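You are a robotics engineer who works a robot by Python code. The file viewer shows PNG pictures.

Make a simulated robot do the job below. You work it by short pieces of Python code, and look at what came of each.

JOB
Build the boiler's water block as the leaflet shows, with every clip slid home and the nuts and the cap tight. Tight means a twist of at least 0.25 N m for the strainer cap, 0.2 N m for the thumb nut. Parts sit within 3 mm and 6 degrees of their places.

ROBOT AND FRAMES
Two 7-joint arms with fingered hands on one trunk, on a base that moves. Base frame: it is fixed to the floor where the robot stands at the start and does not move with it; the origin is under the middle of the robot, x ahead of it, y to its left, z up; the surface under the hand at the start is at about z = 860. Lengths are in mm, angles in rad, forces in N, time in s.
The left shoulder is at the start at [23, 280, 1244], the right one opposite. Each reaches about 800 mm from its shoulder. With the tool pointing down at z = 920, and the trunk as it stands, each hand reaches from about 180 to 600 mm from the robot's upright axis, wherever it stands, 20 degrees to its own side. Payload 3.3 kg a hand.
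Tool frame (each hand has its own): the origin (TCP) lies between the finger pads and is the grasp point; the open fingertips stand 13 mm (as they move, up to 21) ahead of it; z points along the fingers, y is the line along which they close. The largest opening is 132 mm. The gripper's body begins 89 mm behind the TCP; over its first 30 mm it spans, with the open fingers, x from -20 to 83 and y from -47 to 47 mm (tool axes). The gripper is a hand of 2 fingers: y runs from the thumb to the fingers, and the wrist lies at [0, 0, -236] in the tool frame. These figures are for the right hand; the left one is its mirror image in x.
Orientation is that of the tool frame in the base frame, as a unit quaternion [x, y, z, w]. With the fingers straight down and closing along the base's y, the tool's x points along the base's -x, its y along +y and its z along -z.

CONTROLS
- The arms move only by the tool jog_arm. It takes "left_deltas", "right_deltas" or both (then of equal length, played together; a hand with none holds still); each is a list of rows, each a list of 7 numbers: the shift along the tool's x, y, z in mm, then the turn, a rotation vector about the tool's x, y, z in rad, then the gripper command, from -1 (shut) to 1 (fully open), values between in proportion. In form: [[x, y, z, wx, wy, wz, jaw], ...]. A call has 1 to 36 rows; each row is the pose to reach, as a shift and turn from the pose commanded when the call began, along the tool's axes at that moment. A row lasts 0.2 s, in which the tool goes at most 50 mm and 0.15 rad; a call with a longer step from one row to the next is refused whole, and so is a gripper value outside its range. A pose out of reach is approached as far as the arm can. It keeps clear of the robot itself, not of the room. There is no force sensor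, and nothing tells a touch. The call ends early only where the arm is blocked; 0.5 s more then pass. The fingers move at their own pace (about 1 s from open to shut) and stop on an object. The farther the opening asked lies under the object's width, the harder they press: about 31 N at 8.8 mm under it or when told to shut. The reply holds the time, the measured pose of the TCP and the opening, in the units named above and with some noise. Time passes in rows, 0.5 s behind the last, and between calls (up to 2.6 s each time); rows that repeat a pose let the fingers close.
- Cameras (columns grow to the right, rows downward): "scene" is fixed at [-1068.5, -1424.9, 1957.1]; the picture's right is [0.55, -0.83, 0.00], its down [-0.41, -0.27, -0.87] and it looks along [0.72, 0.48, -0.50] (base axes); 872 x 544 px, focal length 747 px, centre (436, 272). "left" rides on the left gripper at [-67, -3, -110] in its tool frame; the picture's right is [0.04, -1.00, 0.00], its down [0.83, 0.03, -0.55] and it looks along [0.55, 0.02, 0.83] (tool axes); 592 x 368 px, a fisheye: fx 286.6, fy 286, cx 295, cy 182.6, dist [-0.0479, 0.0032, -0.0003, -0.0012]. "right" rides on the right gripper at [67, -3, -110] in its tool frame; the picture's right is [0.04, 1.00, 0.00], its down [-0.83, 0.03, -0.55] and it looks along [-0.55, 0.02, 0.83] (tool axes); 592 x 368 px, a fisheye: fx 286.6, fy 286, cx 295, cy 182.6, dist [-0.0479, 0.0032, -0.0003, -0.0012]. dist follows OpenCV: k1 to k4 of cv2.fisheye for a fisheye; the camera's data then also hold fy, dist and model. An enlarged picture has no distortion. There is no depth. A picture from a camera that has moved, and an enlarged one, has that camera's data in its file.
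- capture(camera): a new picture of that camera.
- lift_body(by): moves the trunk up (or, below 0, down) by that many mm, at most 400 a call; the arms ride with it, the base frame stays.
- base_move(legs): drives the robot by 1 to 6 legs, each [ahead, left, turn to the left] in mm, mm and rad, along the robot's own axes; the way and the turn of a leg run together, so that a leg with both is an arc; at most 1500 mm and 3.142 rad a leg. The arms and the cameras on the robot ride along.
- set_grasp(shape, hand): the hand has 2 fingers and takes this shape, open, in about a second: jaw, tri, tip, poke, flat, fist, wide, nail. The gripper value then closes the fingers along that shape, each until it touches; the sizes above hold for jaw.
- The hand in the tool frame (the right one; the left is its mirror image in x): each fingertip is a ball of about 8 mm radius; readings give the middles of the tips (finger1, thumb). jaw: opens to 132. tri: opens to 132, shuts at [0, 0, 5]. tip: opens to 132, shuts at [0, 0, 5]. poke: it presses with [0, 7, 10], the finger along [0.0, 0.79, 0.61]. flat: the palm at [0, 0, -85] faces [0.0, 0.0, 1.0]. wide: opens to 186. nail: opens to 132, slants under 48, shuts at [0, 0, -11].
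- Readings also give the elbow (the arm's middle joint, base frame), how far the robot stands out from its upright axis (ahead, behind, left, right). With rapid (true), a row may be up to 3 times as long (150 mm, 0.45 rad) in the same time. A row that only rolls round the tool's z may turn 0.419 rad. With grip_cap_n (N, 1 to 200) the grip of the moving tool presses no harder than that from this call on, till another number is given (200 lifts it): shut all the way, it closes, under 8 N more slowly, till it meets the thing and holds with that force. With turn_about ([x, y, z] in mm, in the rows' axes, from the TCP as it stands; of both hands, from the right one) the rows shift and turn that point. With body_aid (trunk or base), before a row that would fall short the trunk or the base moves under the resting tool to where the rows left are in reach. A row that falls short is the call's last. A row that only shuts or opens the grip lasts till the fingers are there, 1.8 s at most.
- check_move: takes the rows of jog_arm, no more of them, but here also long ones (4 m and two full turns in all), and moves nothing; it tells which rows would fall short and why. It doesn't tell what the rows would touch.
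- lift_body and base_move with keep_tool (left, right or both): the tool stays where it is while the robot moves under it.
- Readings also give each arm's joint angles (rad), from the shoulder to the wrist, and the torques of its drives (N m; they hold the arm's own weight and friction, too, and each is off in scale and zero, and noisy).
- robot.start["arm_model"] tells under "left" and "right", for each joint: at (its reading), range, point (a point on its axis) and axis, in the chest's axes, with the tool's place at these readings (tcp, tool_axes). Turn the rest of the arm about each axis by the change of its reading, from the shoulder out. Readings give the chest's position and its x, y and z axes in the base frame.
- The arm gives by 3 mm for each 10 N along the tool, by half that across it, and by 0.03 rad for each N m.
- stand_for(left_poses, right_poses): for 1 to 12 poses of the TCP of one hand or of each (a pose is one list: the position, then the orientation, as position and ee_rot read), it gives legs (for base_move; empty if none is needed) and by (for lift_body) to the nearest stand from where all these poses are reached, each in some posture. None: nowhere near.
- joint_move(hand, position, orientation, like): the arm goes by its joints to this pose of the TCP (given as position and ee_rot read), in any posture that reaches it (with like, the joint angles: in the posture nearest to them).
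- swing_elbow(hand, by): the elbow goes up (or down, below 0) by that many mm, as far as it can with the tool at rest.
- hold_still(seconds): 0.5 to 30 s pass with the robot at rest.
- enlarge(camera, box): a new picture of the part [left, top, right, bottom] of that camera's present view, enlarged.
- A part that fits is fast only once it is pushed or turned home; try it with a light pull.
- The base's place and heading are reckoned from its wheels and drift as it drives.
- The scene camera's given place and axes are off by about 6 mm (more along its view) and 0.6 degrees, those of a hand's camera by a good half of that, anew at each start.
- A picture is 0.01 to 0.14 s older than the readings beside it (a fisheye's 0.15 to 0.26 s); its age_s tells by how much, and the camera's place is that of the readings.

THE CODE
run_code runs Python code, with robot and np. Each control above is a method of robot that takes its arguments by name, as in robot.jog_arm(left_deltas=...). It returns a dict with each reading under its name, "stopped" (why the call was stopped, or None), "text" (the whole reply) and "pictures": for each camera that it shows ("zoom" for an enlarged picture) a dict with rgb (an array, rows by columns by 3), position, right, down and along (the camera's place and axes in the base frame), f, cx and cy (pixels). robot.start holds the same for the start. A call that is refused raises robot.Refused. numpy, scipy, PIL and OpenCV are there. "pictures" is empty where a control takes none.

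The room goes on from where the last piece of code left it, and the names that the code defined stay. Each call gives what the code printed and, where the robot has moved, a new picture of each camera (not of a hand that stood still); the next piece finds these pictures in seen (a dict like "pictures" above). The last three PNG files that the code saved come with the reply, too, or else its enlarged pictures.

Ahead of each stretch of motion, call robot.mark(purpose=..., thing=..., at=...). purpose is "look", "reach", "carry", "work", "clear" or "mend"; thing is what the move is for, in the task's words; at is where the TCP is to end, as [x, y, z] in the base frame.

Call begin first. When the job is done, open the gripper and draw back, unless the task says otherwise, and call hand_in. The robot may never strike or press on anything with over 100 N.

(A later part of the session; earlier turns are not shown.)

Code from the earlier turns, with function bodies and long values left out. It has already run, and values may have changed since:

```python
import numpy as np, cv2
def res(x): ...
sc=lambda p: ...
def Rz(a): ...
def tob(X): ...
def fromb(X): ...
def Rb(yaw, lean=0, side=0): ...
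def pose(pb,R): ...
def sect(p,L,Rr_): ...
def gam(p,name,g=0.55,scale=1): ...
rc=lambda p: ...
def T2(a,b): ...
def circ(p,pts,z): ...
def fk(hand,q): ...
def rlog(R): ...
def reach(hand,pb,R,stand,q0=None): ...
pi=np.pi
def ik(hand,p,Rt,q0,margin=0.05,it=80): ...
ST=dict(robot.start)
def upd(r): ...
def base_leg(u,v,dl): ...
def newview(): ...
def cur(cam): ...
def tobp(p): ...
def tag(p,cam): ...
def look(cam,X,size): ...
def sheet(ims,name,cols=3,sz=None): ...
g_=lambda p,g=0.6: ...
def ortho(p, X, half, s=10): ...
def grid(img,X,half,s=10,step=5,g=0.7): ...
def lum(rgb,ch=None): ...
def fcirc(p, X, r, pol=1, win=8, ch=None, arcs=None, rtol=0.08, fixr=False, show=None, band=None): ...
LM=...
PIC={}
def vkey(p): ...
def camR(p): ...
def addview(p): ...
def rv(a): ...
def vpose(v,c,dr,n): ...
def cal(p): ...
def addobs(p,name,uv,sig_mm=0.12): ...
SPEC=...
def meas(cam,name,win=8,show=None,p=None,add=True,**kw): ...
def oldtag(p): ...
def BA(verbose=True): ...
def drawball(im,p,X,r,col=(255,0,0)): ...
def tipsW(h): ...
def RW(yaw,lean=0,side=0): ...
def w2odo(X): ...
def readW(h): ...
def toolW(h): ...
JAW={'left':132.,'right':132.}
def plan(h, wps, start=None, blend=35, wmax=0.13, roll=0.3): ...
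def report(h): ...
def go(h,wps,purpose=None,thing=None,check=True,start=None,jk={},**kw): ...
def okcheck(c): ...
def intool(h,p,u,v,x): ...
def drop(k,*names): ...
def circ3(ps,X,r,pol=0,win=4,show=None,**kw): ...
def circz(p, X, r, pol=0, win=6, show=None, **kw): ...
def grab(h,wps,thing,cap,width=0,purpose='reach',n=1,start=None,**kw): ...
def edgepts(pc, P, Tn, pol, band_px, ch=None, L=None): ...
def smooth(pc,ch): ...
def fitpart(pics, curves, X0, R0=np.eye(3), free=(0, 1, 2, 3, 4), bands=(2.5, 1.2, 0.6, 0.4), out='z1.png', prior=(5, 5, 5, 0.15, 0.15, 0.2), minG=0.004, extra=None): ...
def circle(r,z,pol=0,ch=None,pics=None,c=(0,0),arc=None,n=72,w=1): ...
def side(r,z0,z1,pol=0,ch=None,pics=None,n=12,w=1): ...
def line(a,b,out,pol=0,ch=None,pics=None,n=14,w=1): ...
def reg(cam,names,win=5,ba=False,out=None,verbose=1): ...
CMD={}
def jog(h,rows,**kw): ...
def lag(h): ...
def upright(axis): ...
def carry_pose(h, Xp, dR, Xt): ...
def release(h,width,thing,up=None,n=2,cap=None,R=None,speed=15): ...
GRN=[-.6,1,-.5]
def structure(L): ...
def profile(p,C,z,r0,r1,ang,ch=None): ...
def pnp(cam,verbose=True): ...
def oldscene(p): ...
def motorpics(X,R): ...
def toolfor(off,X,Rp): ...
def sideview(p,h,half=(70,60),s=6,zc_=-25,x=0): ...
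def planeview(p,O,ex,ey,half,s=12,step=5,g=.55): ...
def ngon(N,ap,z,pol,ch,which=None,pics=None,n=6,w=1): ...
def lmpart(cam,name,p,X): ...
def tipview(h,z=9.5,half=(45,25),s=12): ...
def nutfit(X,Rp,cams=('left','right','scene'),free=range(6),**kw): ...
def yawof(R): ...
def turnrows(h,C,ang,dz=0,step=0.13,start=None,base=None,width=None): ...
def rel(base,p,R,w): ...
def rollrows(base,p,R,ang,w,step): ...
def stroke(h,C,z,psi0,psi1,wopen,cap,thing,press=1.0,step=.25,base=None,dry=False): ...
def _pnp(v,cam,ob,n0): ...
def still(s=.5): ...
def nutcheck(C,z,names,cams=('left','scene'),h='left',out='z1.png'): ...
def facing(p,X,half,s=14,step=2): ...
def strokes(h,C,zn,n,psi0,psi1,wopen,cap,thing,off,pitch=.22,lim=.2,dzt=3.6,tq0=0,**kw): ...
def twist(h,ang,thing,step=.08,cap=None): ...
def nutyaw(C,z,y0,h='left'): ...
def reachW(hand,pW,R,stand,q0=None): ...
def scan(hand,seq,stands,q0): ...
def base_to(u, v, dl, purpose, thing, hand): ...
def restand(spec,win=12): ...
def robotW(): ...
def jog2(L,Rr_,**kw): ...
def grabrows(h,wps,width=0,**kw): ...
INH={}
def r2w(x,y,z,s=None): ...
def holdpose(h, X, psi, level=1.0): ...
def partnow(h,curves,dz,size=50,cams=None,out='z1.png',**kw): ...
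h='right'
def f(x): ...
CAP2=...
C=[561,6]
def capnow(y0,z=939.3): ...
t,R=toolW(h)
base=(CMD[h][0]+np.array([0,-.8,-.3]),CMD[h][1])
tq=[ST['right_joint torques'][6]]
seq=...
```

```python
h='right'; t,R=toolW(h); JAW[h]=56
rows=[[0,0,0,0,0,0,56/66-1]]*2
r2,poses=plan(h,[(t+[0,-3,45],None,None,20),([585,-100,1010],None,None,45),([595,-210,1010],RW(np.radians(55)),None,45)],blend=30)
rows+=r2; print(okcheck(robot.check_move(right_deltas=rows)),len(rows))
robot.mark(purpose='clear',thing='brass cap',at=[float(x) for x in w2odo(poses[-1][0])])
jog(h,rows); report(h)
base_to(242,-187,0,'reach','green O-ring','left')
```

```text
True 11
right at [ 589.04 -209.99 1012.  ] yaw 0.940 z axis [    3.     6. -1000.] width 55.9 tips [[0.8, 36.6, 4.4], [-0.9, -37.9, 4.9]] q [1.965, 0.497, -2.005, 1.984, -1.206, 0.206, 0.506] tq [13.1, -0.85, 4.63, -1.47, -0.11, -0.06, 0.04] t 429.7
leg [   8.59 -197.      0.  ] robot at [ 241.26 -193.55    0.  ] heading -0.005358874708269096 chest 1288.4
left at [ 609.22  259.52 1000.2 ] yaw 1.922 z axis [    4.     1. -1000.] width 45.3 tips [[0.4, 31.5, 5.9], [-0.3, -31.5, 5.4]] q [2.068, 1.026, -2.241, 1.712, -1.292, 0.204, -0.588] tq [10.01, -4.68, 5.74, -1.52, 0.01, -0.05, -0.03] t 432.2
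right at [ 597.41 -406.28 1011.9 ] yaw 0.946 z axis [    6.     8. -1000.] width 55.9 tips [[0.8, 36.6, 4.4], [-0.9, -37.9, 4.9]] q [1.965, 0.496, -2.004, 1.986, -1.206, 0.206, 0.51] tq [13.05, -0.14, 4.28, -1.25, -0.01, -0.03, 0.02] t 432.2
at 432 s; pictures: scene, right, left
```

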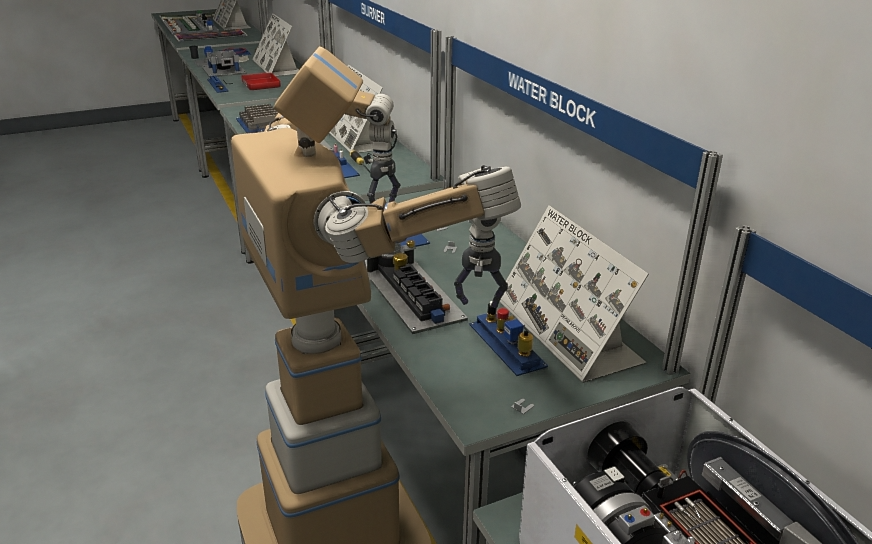

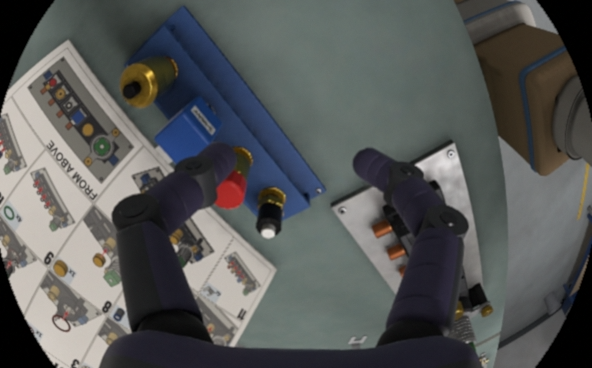

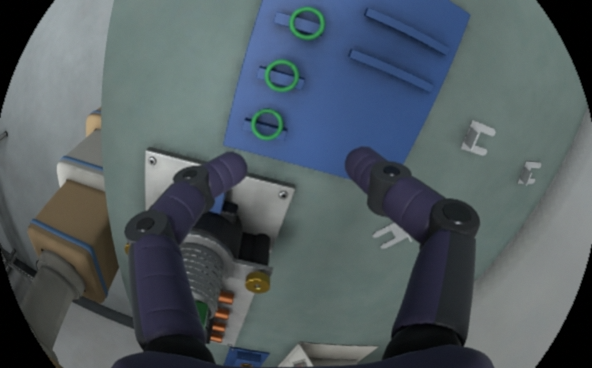

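```python
restand({'left':['sNL','sFL','studF','g2','g3'],'right':['sNR','sFR','rS1']})
PIC['G','g1']=look('left',[599,226,870],70); PIC['G','g2']=look('left',LM['g2'],70); PIC['G','g3']=look('left',LM['g3'],70)
sheet([g_(PIC['G',k]) for k in('g1','g2','g3')],'z2.png',3)
for k,X_ in dict(f1=[681,-331,915],f2=[681,-386,915],f3=[681,-444,915],f4=[681,-499,915]).items(): PIC['G',k]=look('right',X_,100)
sheet([g_(PIC['G',k]) for k in('f1','f2','f3','f4')],'z3.png',2)
for k,X_ in dict(clip1=[785,130,860],clip2=[810,274,860],clip3=[940,267,860]).items(): PIC['G',k]=look('left',X_,90)
```

```text
left sNL [-0.83  3.49] r2.37 q0.00  | left sFL [-0.27  3.58] r2.36 q0.00  | left studF [-0.23  2.93] r2.00 q0.03  | left g2 [-0.55  4.23] r14.22 q0.04  | left g3 [-0.56  4.47] r14.20 q0.04  | right sNR [-0.69  1.68] r2.35 q0.00  | right sFR [-1.23  1.78] r2.29 q0.00  | right rS1 [-1.26  1.98] r1.55 q0.02  | 
drift [ 1.95 -3.44 12.7   0.  ] rms 0.37
pnp left [ 0.33 -0.96 -1.01  0.43  0.65 -1.65] {'sNL': 0.7, 'sFL': 0.5, 'studF': 0.5, 'g2': 0.4, 'g3': 0.5}
pnp right [ 0.01  0.58  0.6   1.76  0.19 -1.04] {'sNR': 0.1, 'sFR': 0.1, 'rS1': 0.1}
at 432 s; pictures: z1.png, z2.png, z3.png
```

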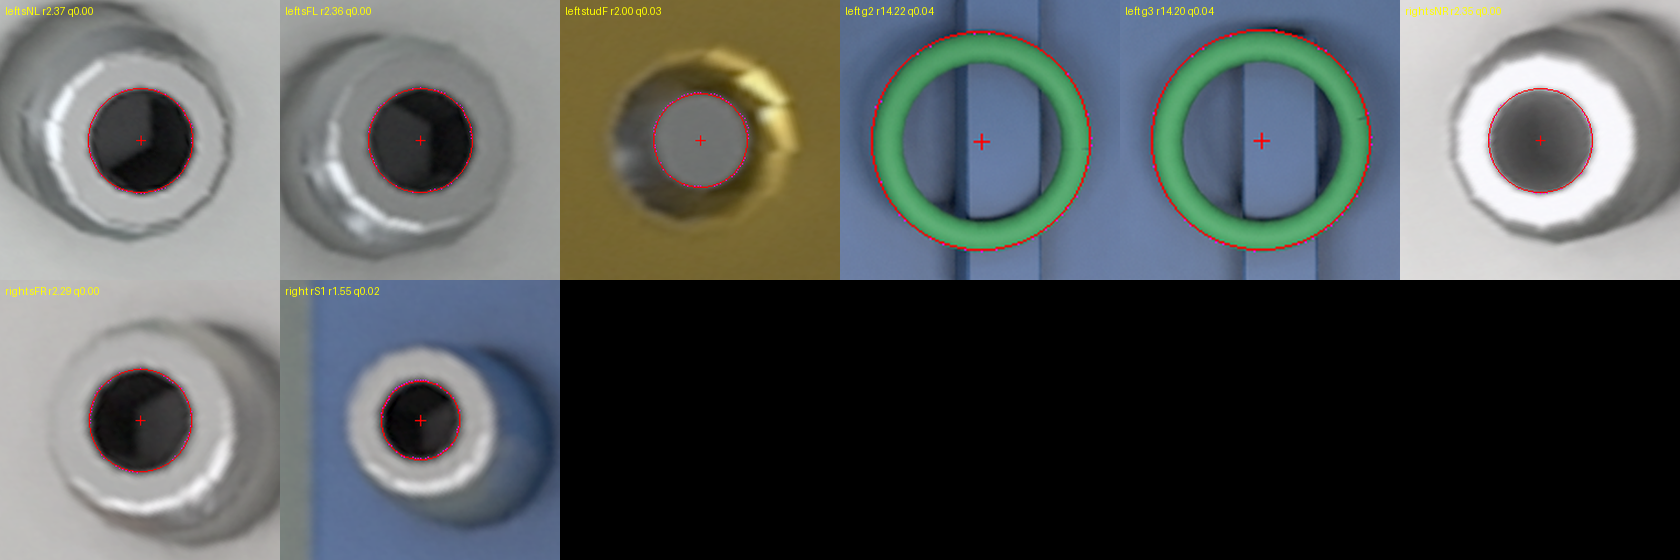

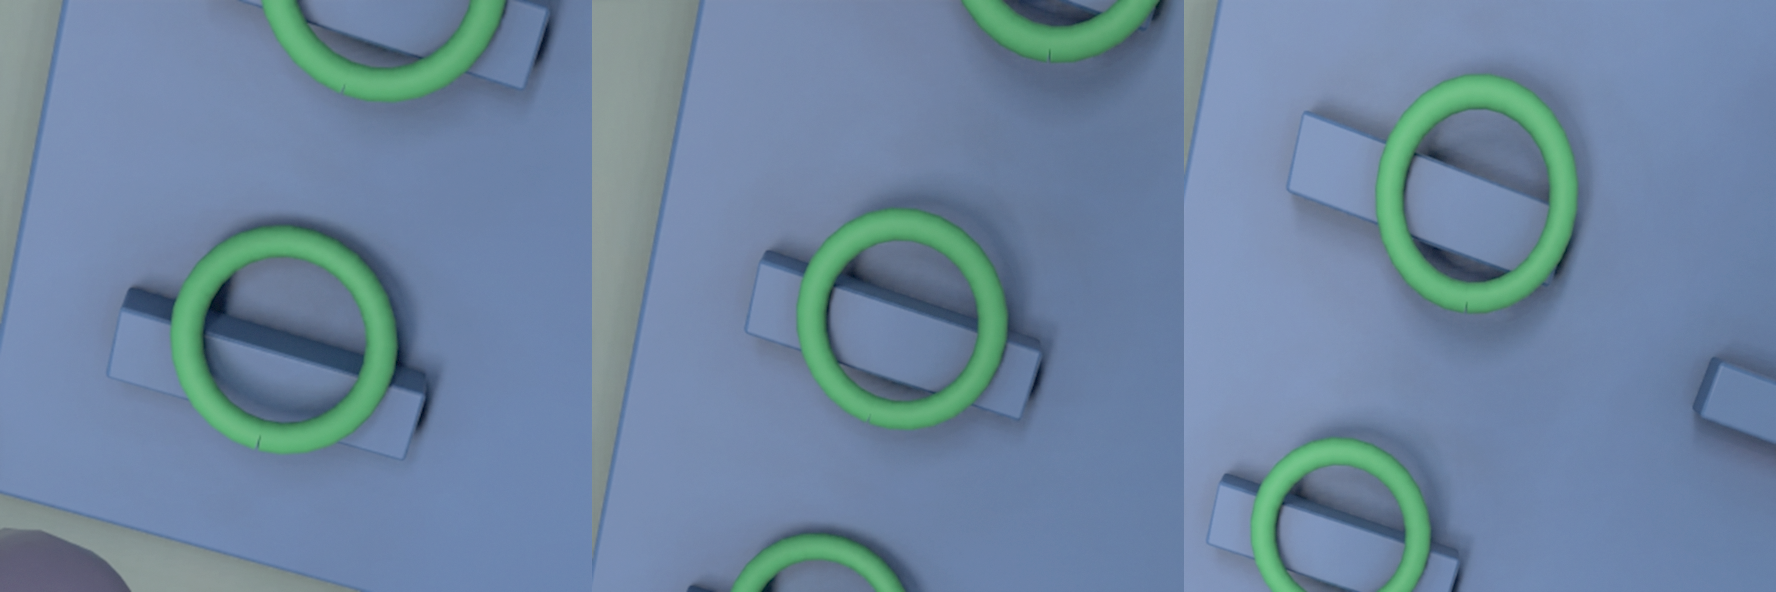

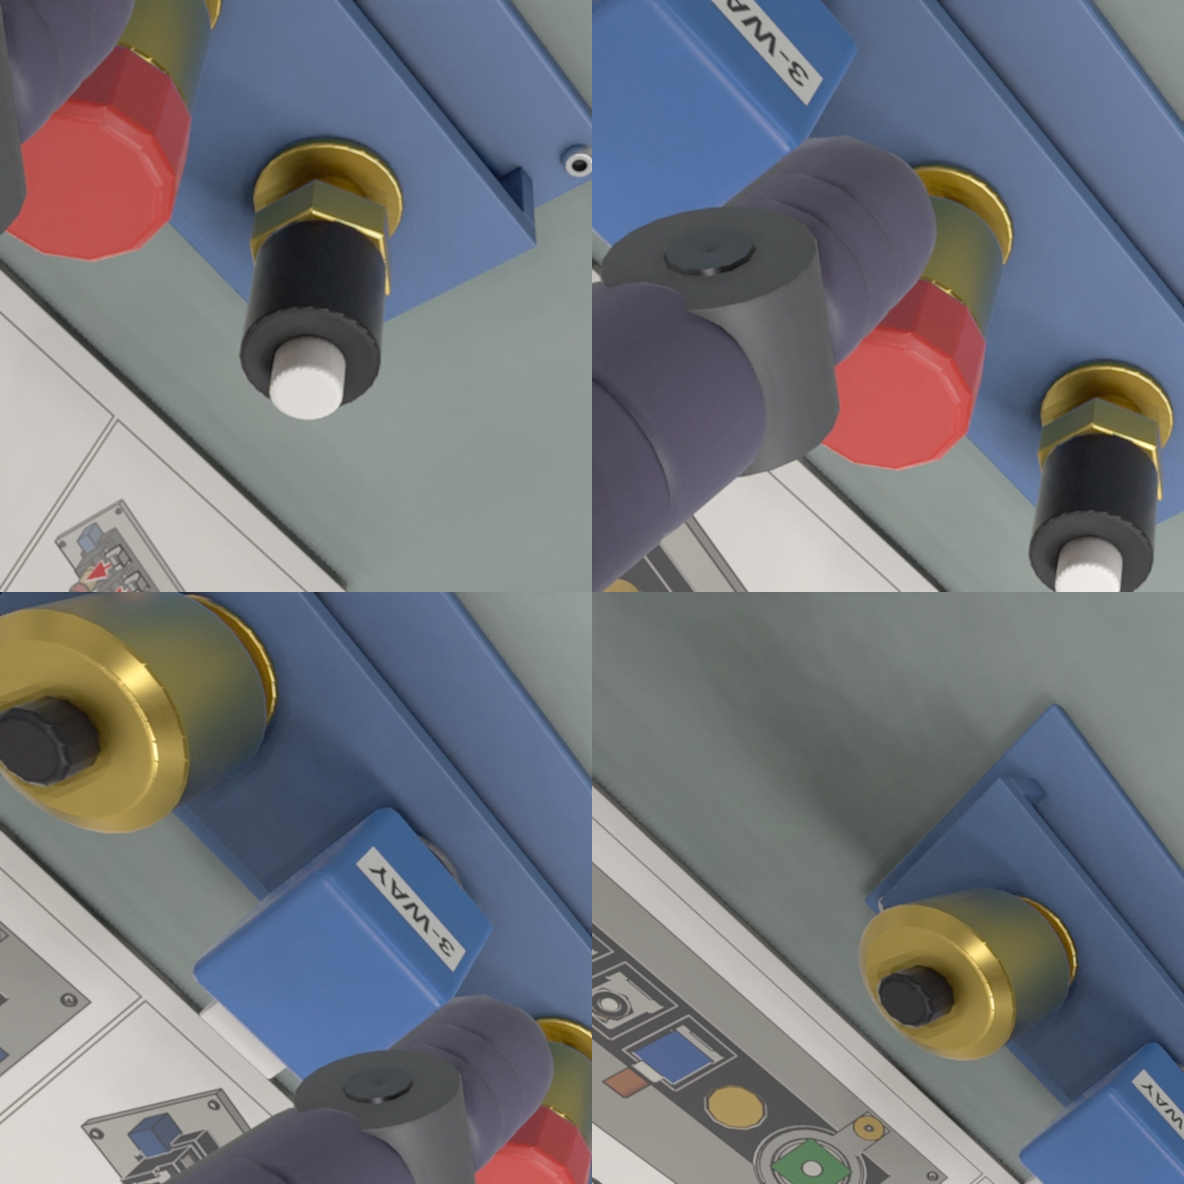

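```python
def torus(R0,r,sg,ch=GRN,pics=None,n=72,w=1,arcs=None):
    def fn(cam):
        a=np.linspace(0,2*pi,n,endpoint=False)
        if arcs is not None: a=np.concatenate([np.radians(np.arange(a0,a1,360/n)) for a0,a1 in arcs])
        o=np.c_[np.cos(a),np.sin(a),0*a]; tg=np.c_[-np.sin(a),np.cos(a),0*a]; c=o*R0
        v=cam-c; v/=np.linalg.norm(v,axis=1)[:,None]; nn=np.cross(tg,v); nn/=np.linalg.norm(nn,axis=1)[:,None]; nn*=np.sign((nn*o).sum(1))[:,None]*sg
        return dict(pts=c+nn*r,out=nn,tan=tg)
    return dict(fn=fn,pol=-1,ch=ch,pics=pics,w=w)
for R0_,r_ in((12.1,2.0),(12,2),(12.2,2)):
    RING=[torus(R0_,r_,1),torus(R0_,r_,-1)]
    fitpart([PIC['G','g2'],PIC['F','g2']],RING,LM['g2'],out='z2.png')
RING=[torus(12.1,2,1),torus(12.1,2,-1)]
G1,RG1=fitpart([PIC['G','g1'],PIC['F','g1'],PIC['left',1,'g1']],RING,[599,226,871],rv([-.45,0,0]),bands=(4,2.5,1.2,.6,.4))
pc=cal(PIC['G','g1']); sheet([grid(ortho(pc,[599,224,z],32,s=10),[599,224,z],32,s=10) for z in(872,863)],'z3.png',2)
```

```text
part at [596.42 269.05 873.77] axis [  21.   16. 1000.] yaw -0.000 sd [0.02 0.02 0.05 4.74 3.36] n 288 med res 0.74
part at [596.56 269.1  874.05] axis [ 37.  27. 999.] yaw -0.001 sd [0.02 0.02 0.05 5.69 3.87] n 288 med res 1.02
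part at [596.39 269.01 873.67] axis [   8.   -1. 1000.] yaw 0.000 sd [0.02 0.01 0.04 4.31 2.9 ] n 288 med res 0.55
part at [596.76 223.12 872.91] axis [ 15. 494. 869.] yaw -0.001 sd [0.01 0.01 0.03 2.76 3.25] n 432 med res 0.69
at 432 s; pictures: z2.png, z1.png, z3.png
```

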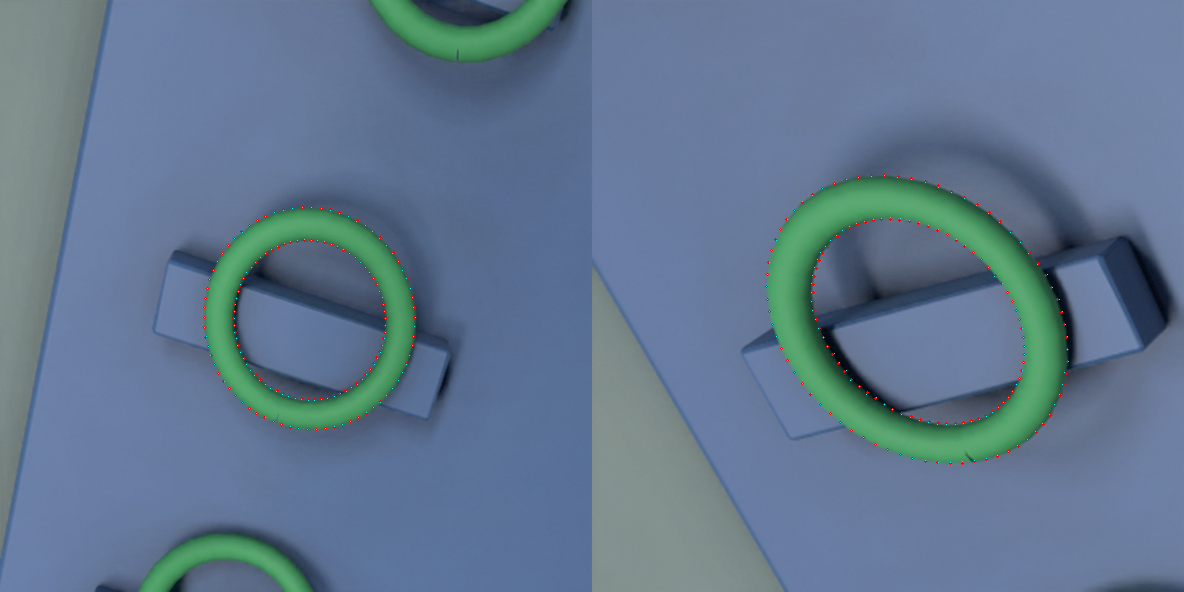

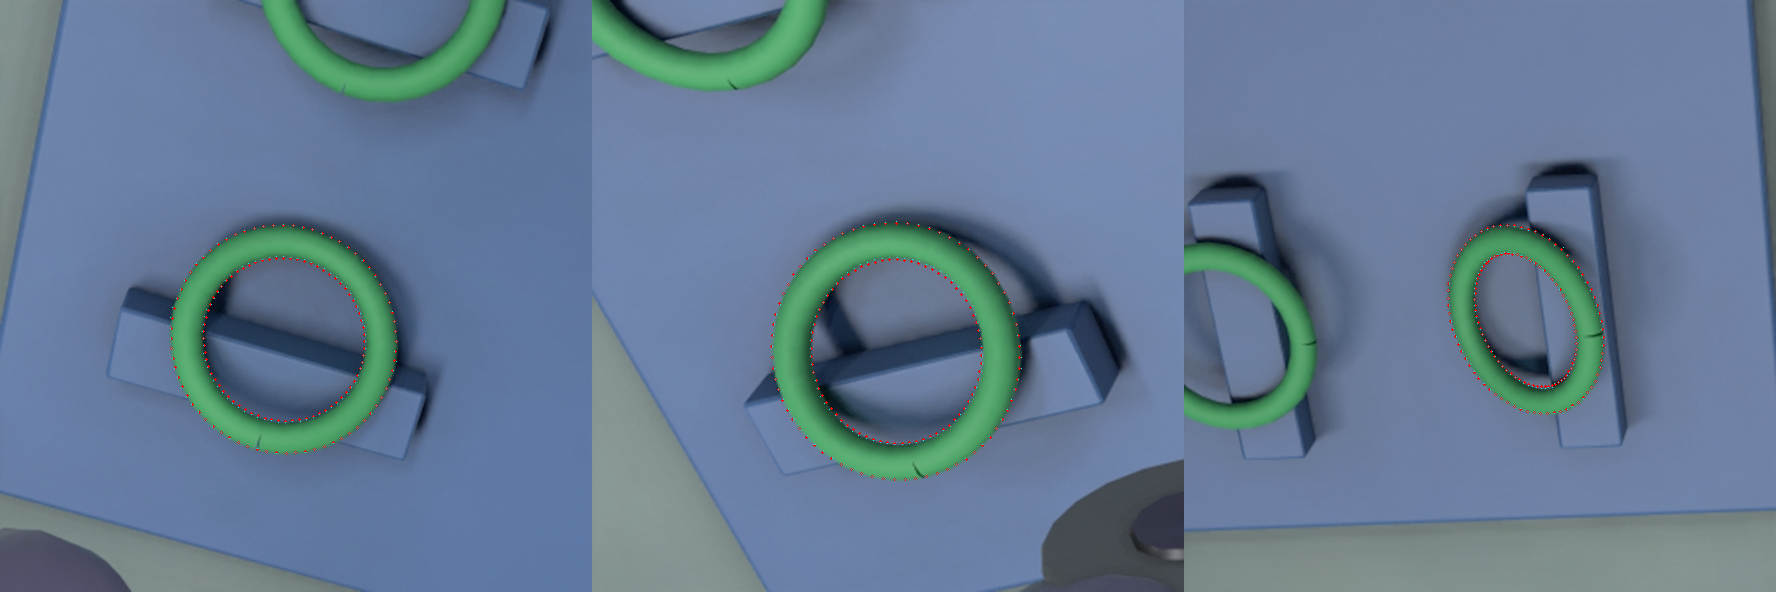

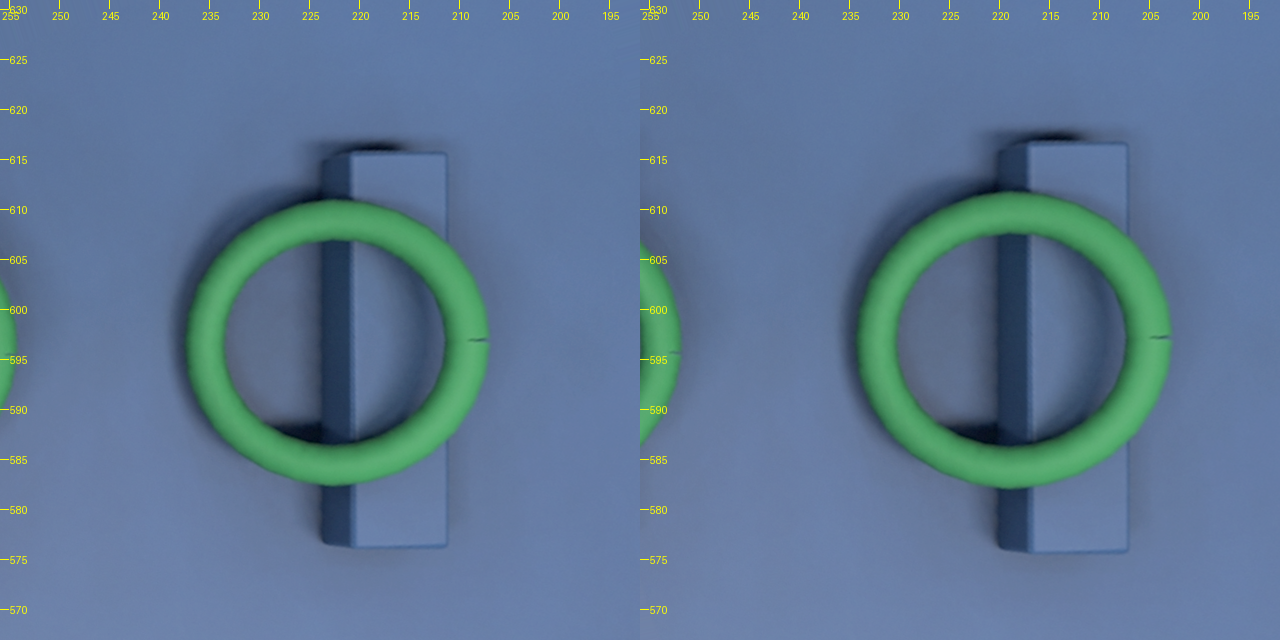

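```python
RING=[torus(12.2,2,1),torus(12.2,2,-1)]
for k in('g2','g3','g4'): SPEC[k]['r']=14.2; LM[k]=np.array([LM[k][0],LM[k][1],873.7])
LM['g2']=np.array([596.4,269.0,873.7])
h='left'; PS=np.radians(152)
go(h,[([598,345,945],RW(PS),38,35),([596,365.6,898],None,None,18)],'reach','green O-ring',blend=30)
still()
def ringfit(X0,R0=np.eye(3),cams=('left',),size=48,free=(0,1,2,3,4),arcs=None,bands=(3,1.5,.8,.4),out='z1.png',prior=(5,5,5,.15,.15,.2)):
    cur_=[torus(12.2,2,1,arcs=arcs),torus(12.2,2,-1,arcs=arcs)]
    return fitpart([look(c,X0,size) for c in cams],cur_,X0,R0,free=free,bands=bands,out=out,prior=prior)
reg('left',['g4','g3','tS1','tS2'],out='z2.png')
X,Rp=ringfit(LM['g4']); t,R=toolW(h); print(R.T@(X-t))
```

```text
11 rows; aim [596.  365.6 898. ]
left at [595.51 364.64 899.6 ] yaw 2.654 z axis [   -4.    -4. -1000.] width 37.5 tips [[0.1, 26.7, 5.0], [0.8, -27.7, 4.8]] q [1.744, 1.124, -2.225, 1.295, -1.098, 0.202, -0.291] tq [9.9, -1.87, 5.66, -1.49, 0.01, -0.15, -0.04] t 435.4
g4 [0.47 0.32] r14.32 q0.06  | g3 [ 0.02 -0.31] r14.77 q0.06 DROPPED | tS1 [0.3  0.26] r1.69 q0.00  | tS2 [ 0.57 -0.3 ] r1.55 q0.05  | 
pnp left [-0.29 -0.4  -0.26  0.26  0.08  0.87] {'g4': 0.8, 'tS1': 0.7, 'tS2': 0.1}
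toolW [596.87 363.7  898.28] z [   -4.    -2. -1000.] read [595.59 364.69 899.6 ]
part at [595.79 365.7  874.11] axis [  -7.   -0. 1000.] yaw -0.000 sd [0.07 0.04 0.16 4.72 4.6 ] n 144 med res 0.61
[-1.83 -1.35 24.18]
at 436 s; pictures: scene, left, z2.png, z1.png
```

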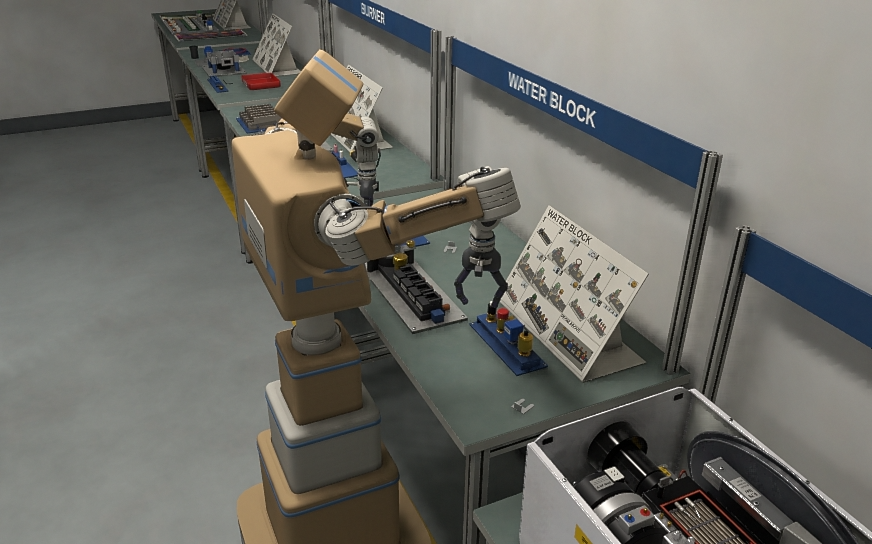

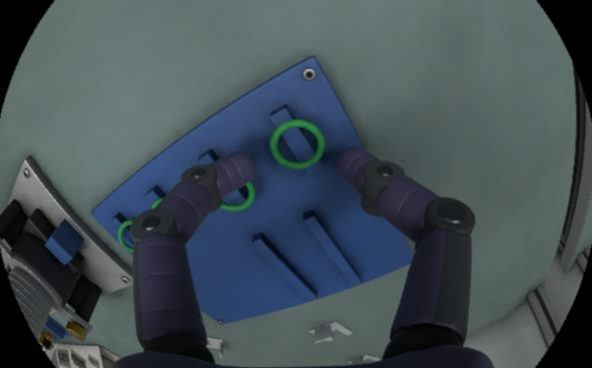

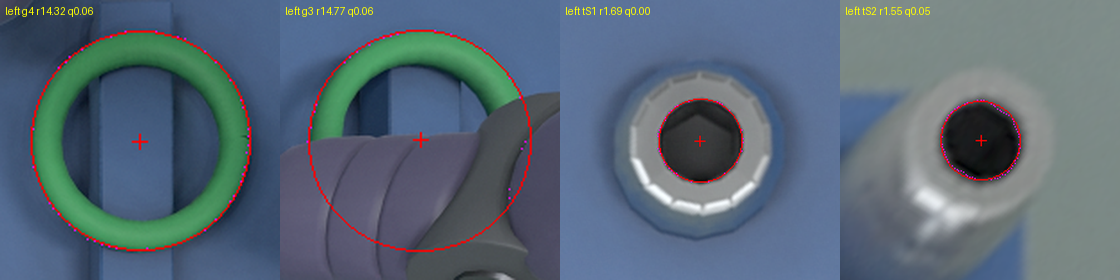

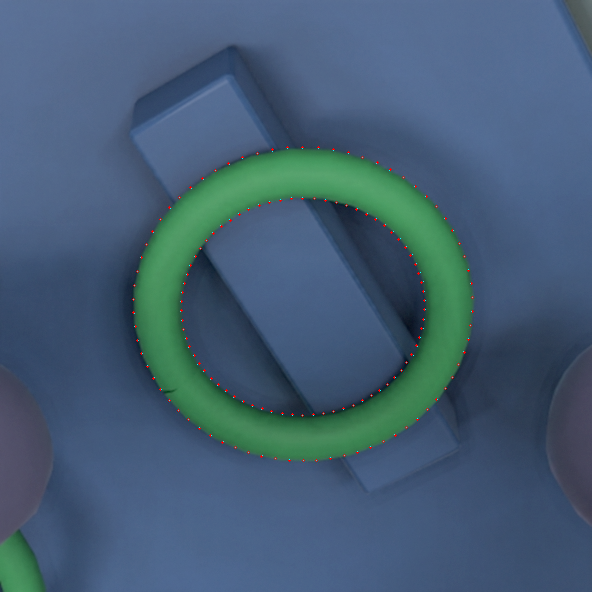

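```python
tipview('left',z=7).save('z1.png')
t,R=toolW(h); sideview(look('left',t+R@[0,0,0],100),'left',half=(50,30),s=10,zc_=0).save('z2.png')
```

```text
at 436 s; pictures: z1.png, z2.png
```

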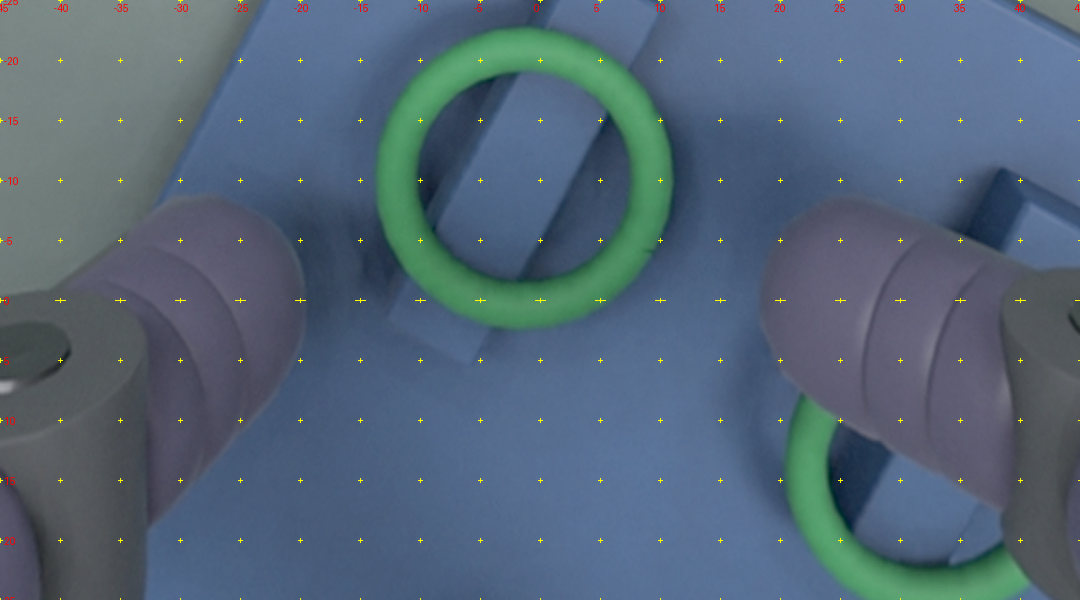

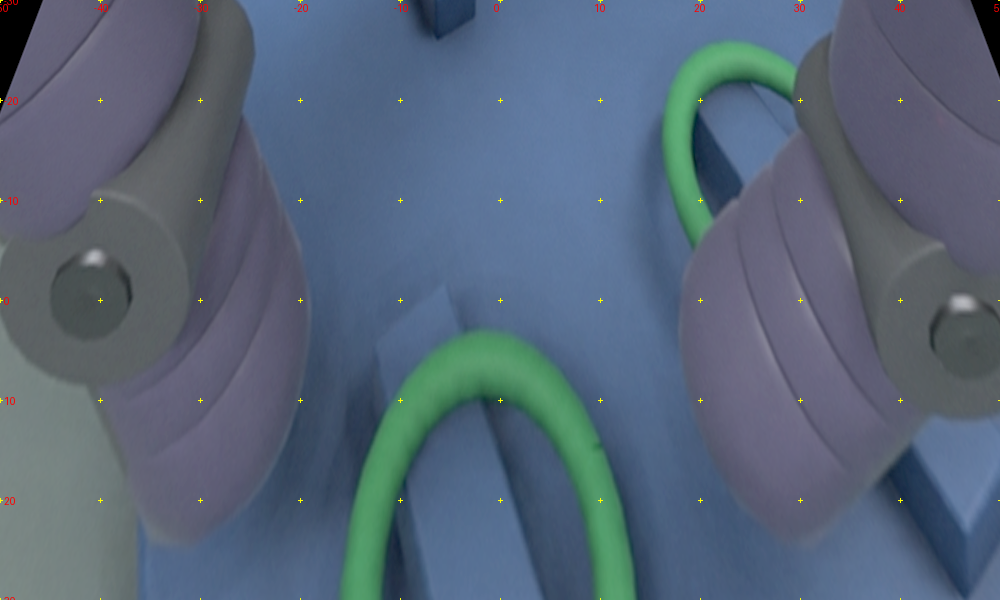

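```python
def ringgrab(X,zt=8.8,cap=4,psi=None,y0=-.6):
    t,R=toolW('left'); Rg=RW(yawof(R) if psi is None else psi); P=X-Rg@[0,y0,zt]
    grab('left',[(P+[0,0,9],Rg,None,6),(P,None,None,5)],'green O-ring',cap,blend=4)
    still(); INH['left']=(np.array([0,y0,zt]),Rg.T)
def ringnow(cams=('left',),**kw):
    h='left'; t,R=toolW(h); X=t+R@INH[h][0]; Rp=R@INH[h][1]
    a=np.degrees(np.arctan2(*(Rp.T@R[:,1])[1::-1]))
    X,Rp=ringfit(X,Rp,cams=cams,arcs=[(a+28,a+152),(a+208,a+332)],**kw); INH[h]=(R.T@(X-t),R.T@Rp); print('in hand',INH[h][0],(INH[h][1][:,2]*1000).round(0)); return X,Rp
ringgrab(X); reg('left',['tS1','tS2']); X,Rp=ringnow()
```

```text
7 rows; aim [595.51 365.17 882.91]
left at [595.18 364.79 884.1 ] yaw 2.654 z axis [    8.     2. -1000.] width 23.6 tips [[0.4, 18.5, 5.3], [0.5, -21.3, 5.1]] q [1.665, 1.136, -2.159, 1.283, -1.075, 0.171, -0.305] tq [9.55, -1.12, 4.61, -1.63, -0.14, 0.0, -0.04] t 438.3
tS1 [-0.88  0.1 ] r1.70 q0.00  | tS2 [-0.73 -0.57] r1.56 q0.03  | 
pnp left [ 0.9  -0.21 -0.19  0.49 -0.04  1.29] {'tS1': 0.1, 'tS2': 0.0}
toolW [596.05 364.77 883.73] z [    6.     1. -1000.] read [595.18 364.79 884.1 ]
part at [595.8  366.07 873.85] axis [-12.  66. 998.] yaw 0.000 sd [0.13 0.07 0.27 5.61 5.6 ] n 100 med res 0.45
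in hand [-0.88 -0.99  9.88] [ -37.  -57. -998.]
at 439 s; pictures: scene, left, z1.png
```

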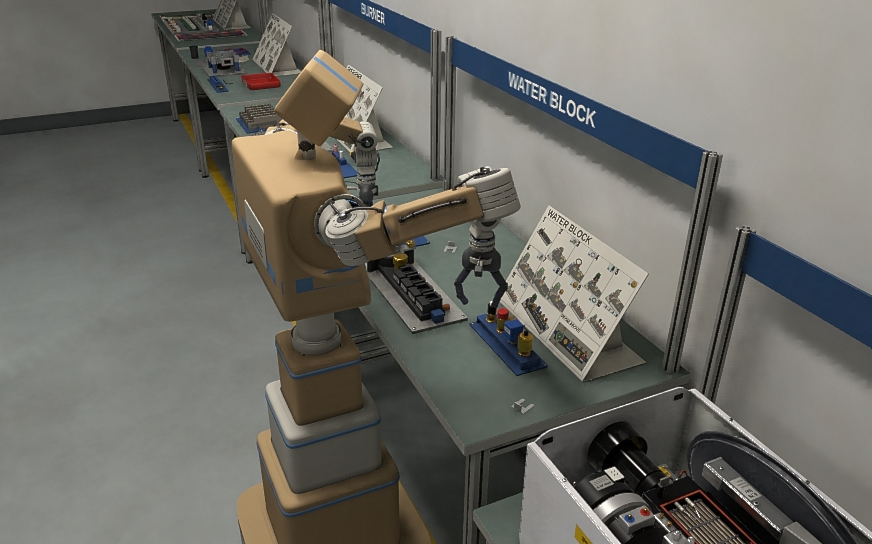

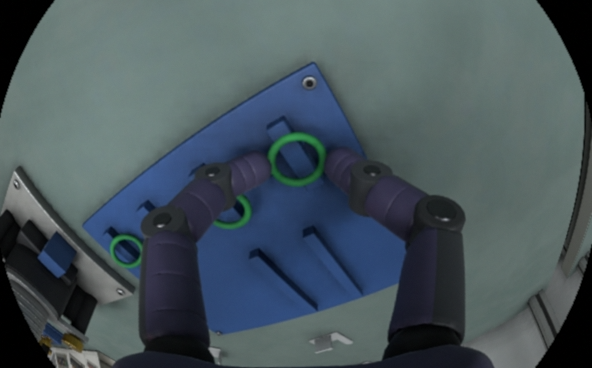

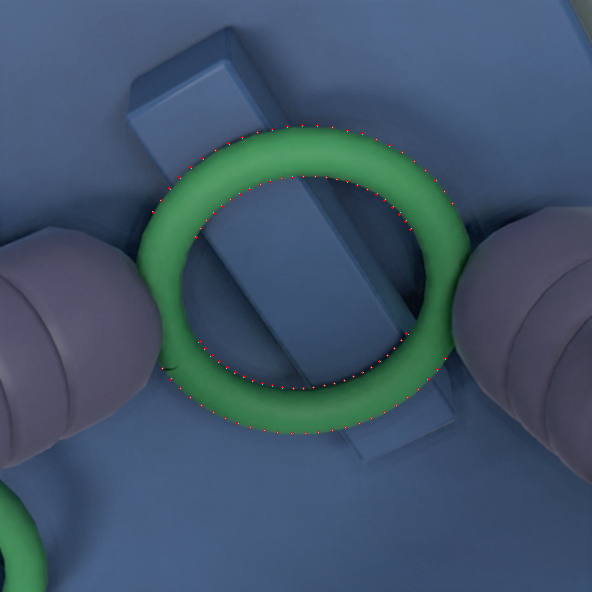

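```python
t,R=toolW(h)
go(h,[(t+[0,0,14],None,None,6)],'carry','green O-ring'); still(); X,Rp=ringnow(); tipview('left',z=7).save('z2.png')
```

```text
4 rows; aim [596.05 364.77 897.73]
left at [595.75 365.38 898.2 ] yaw 2.654 z axis [    8.     2. -1000.] width 19.2 tips [[0.1, 11.9, 3.1], [0.0, -16.1, 3.7]] q [1.705, 1.152, -2.152, 1.304, -1.119, 0.164, -0.311] tq [9.11, -2.55, 5.14, -2.03, -0.01, -0.04, 0.0] t 440.0
part at [594.06 363.71 887.33] axis [-15.  92. 996.] yaw 0.001 sd [  1.74   0.87   4.27 106.97 147.01] n 4 med res 0.18
in hand [-0.42  2.34 10.23] [ -51.  -79. -996.]
at 441 s; pictures: scene, left, z1.png, z2.png
```

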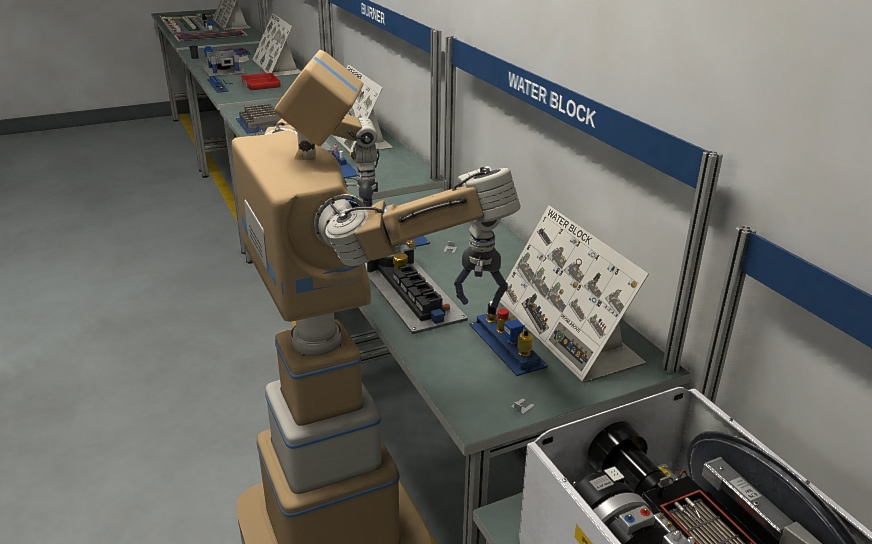

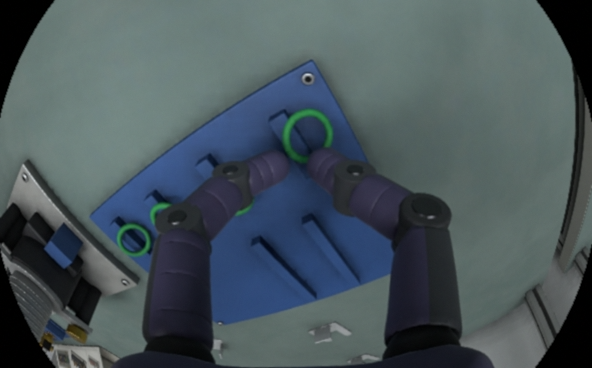

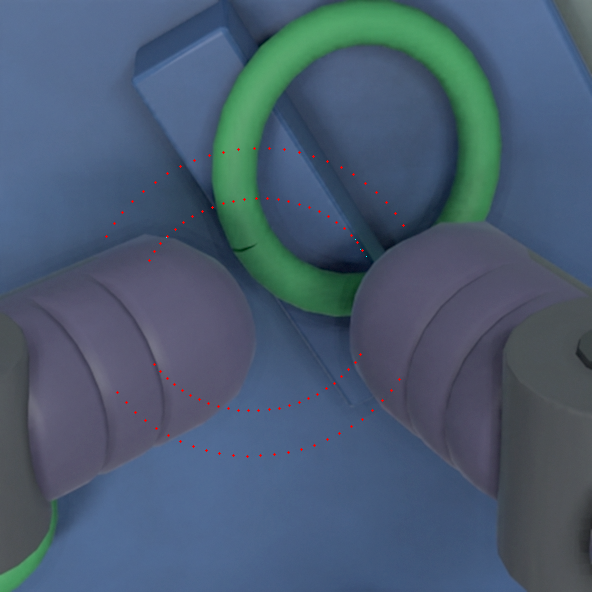

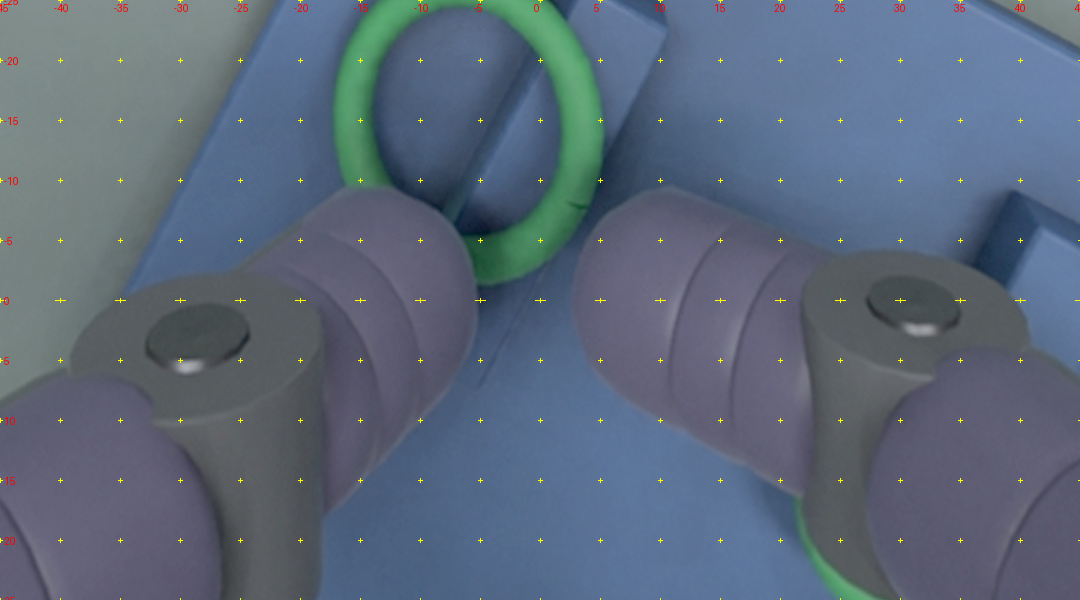

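```python
print([k for k in robot.start.keys()]); print(robot.start['arm_model'].keys())
t,R=toolW('right'); ims=[]
for sgn in(1,-1):
    X_=t+R@[0,sgn*42,-5]; p=look('scene',X_,50)
    ims.append(planeview(p,X_,R[:,1]*np.sign(R[:,1]@cal(p)['right']),[0,0,1],(30,35),s=12,step=5))
print(t,R,ST['right_fingertips'],cal(p)['along'])
sheet(ims,'z2.png',2)
reg('left',['tS1','tS2'])
G4,RG4=ringfit([594,374,871],rv([-.45,0,0]),bands=(5,3,1.5,.8,.4),arcs=[(60,330)])
pc=cal(look('left',[596,372,868],75)); grid(ortho(pc,[596,372,871.6],36,s=10),[596,372,871.6],36,s=10).save('z3.png')
```

```text
['stopped', 'text', 't', 'left_position', 'left_ee_rot', 'left_width', 'left_shape', 'left_fingertips', 'left_joint angles', 'left_joint torques', 'left_elbow', 'right_position', 'right_ee_rot', 'right_width', 'right_shape', 'right_fingertips', 'right_joint angles', 'right_joint torques', 'right_elbow', 'trunk travel left (down, up)', 'robot x, y, heading', 'stands out', 'chest position', 'chest axes', 'pictures', 'arm_model']
dict_keys(['left', 'right'])
[ 598.46 -409.34 1011.23] [[-0.58 -0.81  0.01]
 [-0.81  0.58  0.01]
 [-0.01  0.   -1.  ]] [[0.8, 36.6, 4.4], [-0.9, -37.9, 4.9]] [ 0.38  0.79 -0.49]
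tS1 [0.11 0.48] r1.70 q0.00  | tS2 [ 0.91 -0.36] r1.55 q0.06  | 
pnp left [ 0.07 -0.54 -0.38  0.37  0.68 -0.21] {'tS1': 0.0, 'tS2': 0.0}
toolW [595.25 365.28 896.61] z [    5.     1. -1000.] read [595.66 365.33 898.1 ]
part at [592.76 374.65 872.35] axis [ -5. 442. 897.] yaw 0.000 sd [0.07 0.03 0.16 5.08 7.94] n 107 med res 0.65
at 441 s; pictures: z2.png, z1.png, z3.png
```

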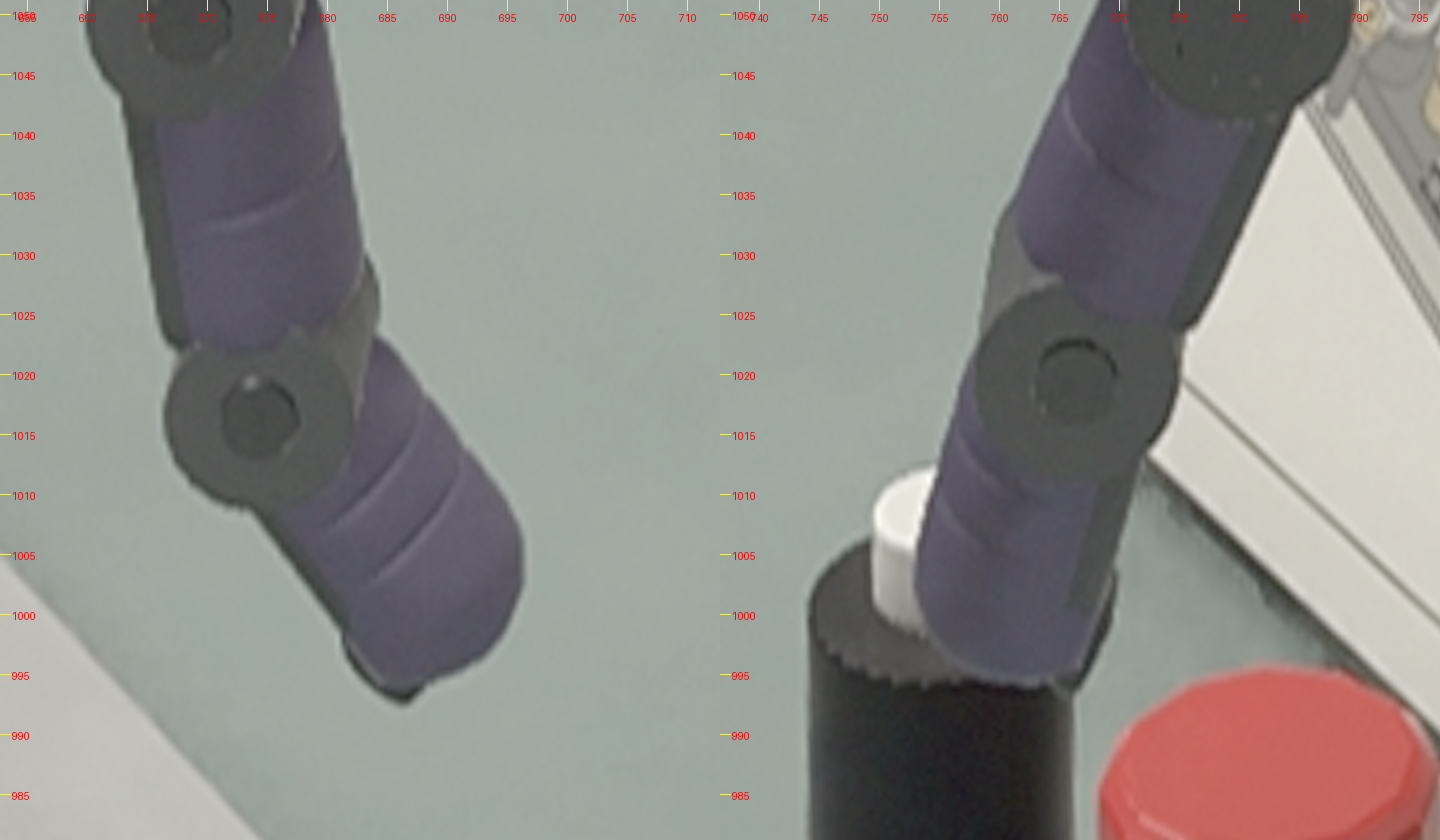

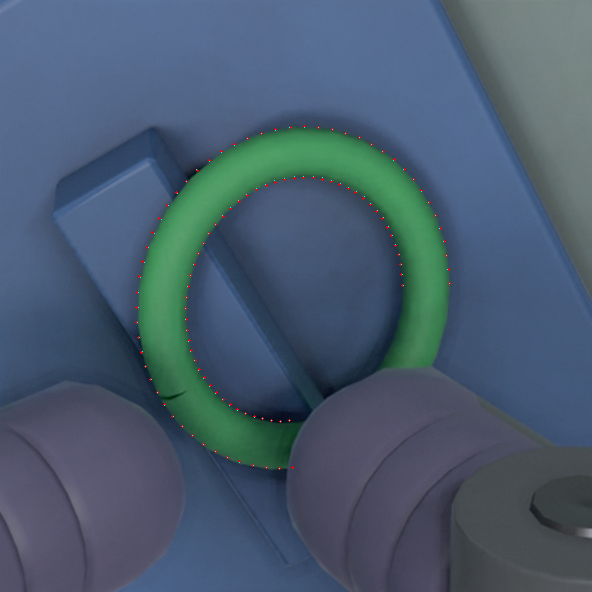

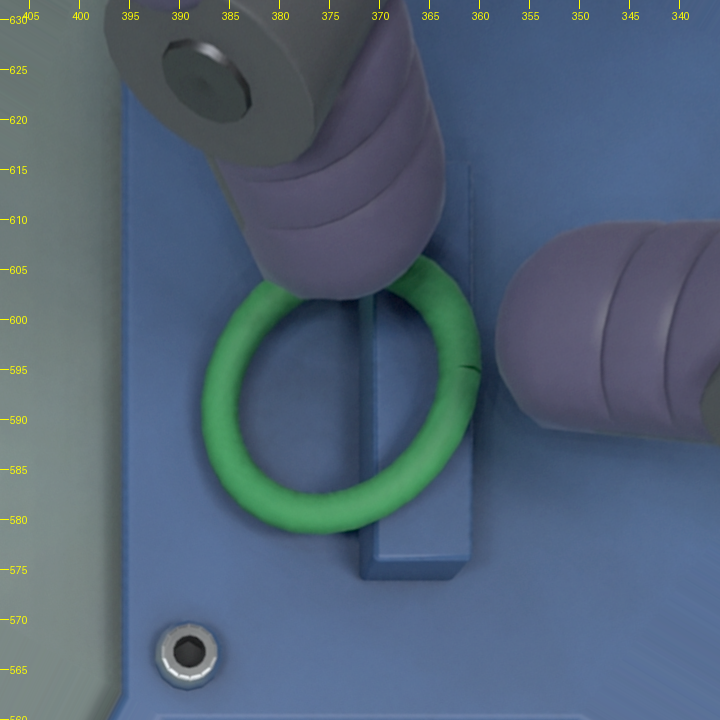

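```python
t,R=toolW(h); JAW[h]=19
go(h,[(t+[0,0,10],None,30,10),([602.1,318,915],RW(np.radians(165)),60,25)],'mend','green O-ring',blend=8,jk=dict(grip_cap_n=20))
r=upd(robot.set_grasp(shape='nail',hand='left')); newview(); JAW[h]=132; CMD.pop(h,None); print(r['text']); report(h)
```

```text
5 rows; aim [602.1 318.  915. ]
left at [603.27 316.66 916.9 ] yaw 2.881 z axis [    2.     2. -1000.] width 58.5 tips [[0.9, 38.0, 5.8], [-0.5, -37.5, 4.4]] q [1.724, 1.134, -2.054, 1.475, -1.222, 0.087, 0.08] tq [10.13, -2.51, 5.47, -1.66, -0.06, 0.0, -0.02] t 442.0
t: 442.9
left_position: [683.2, -49.9, 916.9]
left_ee_rot: [0.916, -0.402, 0.001, 0.0]
left_width: 127.1
left_shape: nail
left_fingertips: [[-0.6, 73.7, 6.4], [0.0, -73.7, 5.3]]
left_joint angles: [1.724, 1.134, -2.054, 1.471, -1.222, 0.091, 0.077]
left_joint torques: [9.6, -1.78, 5.52, -1.18, -0.04, -0.09, -0.02]
left_elbow: [529.8, 73.1, 1290.8]
right_position: [290.3, -661.0, 1012.0]
right_ee_rot: [-0.19, 0.982, 0.0, 0.004]
right_width: 55.9
right_shape: jaw
right_fingertips: [[0.8, 36.6, 4.4], [-0.9, -37.9, 4.9]]
right_joint angles: [1.984, 0.499, -1.995, 1.99, -1.216, 0.225, 0.511]
right_joint torques: [12.8, -0.47, 4.22, -1.46, 0.01, -0.04, 0.05]
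right_elbow: [120.1, -769.6, 1375.0]
trunk travel left (down, up): [-564.0, 196.0]
robot x, y, heading: [102.9, -290.9, -0.569]
stands out: [422.0, 297.0, 600.0, 462.0]
chest position: [108.6, -289.2, 1281.2]
chest axes: [[0.8447, -0.5351, -0.0123], [0.5351, 0.8448, -0.0012], [0.011, -0.0055, 0.9999]]
left at [603.49 316.68 916.9 ] yaw 2.879 z axis [    2.     0. -1000.] width 127.1 tips [[-0.6, 73.7, 6.4], [0.0, -73.7, 5.3]] q [1.724, 1.134, -2.054, 1.471, -1.222, 0.091, 0.077] tq [9.6, -1.78, 5.52, -1.18, -0.04, -0.09, -0.02] t 442.9
at 443 s; pictures: scene, left
```

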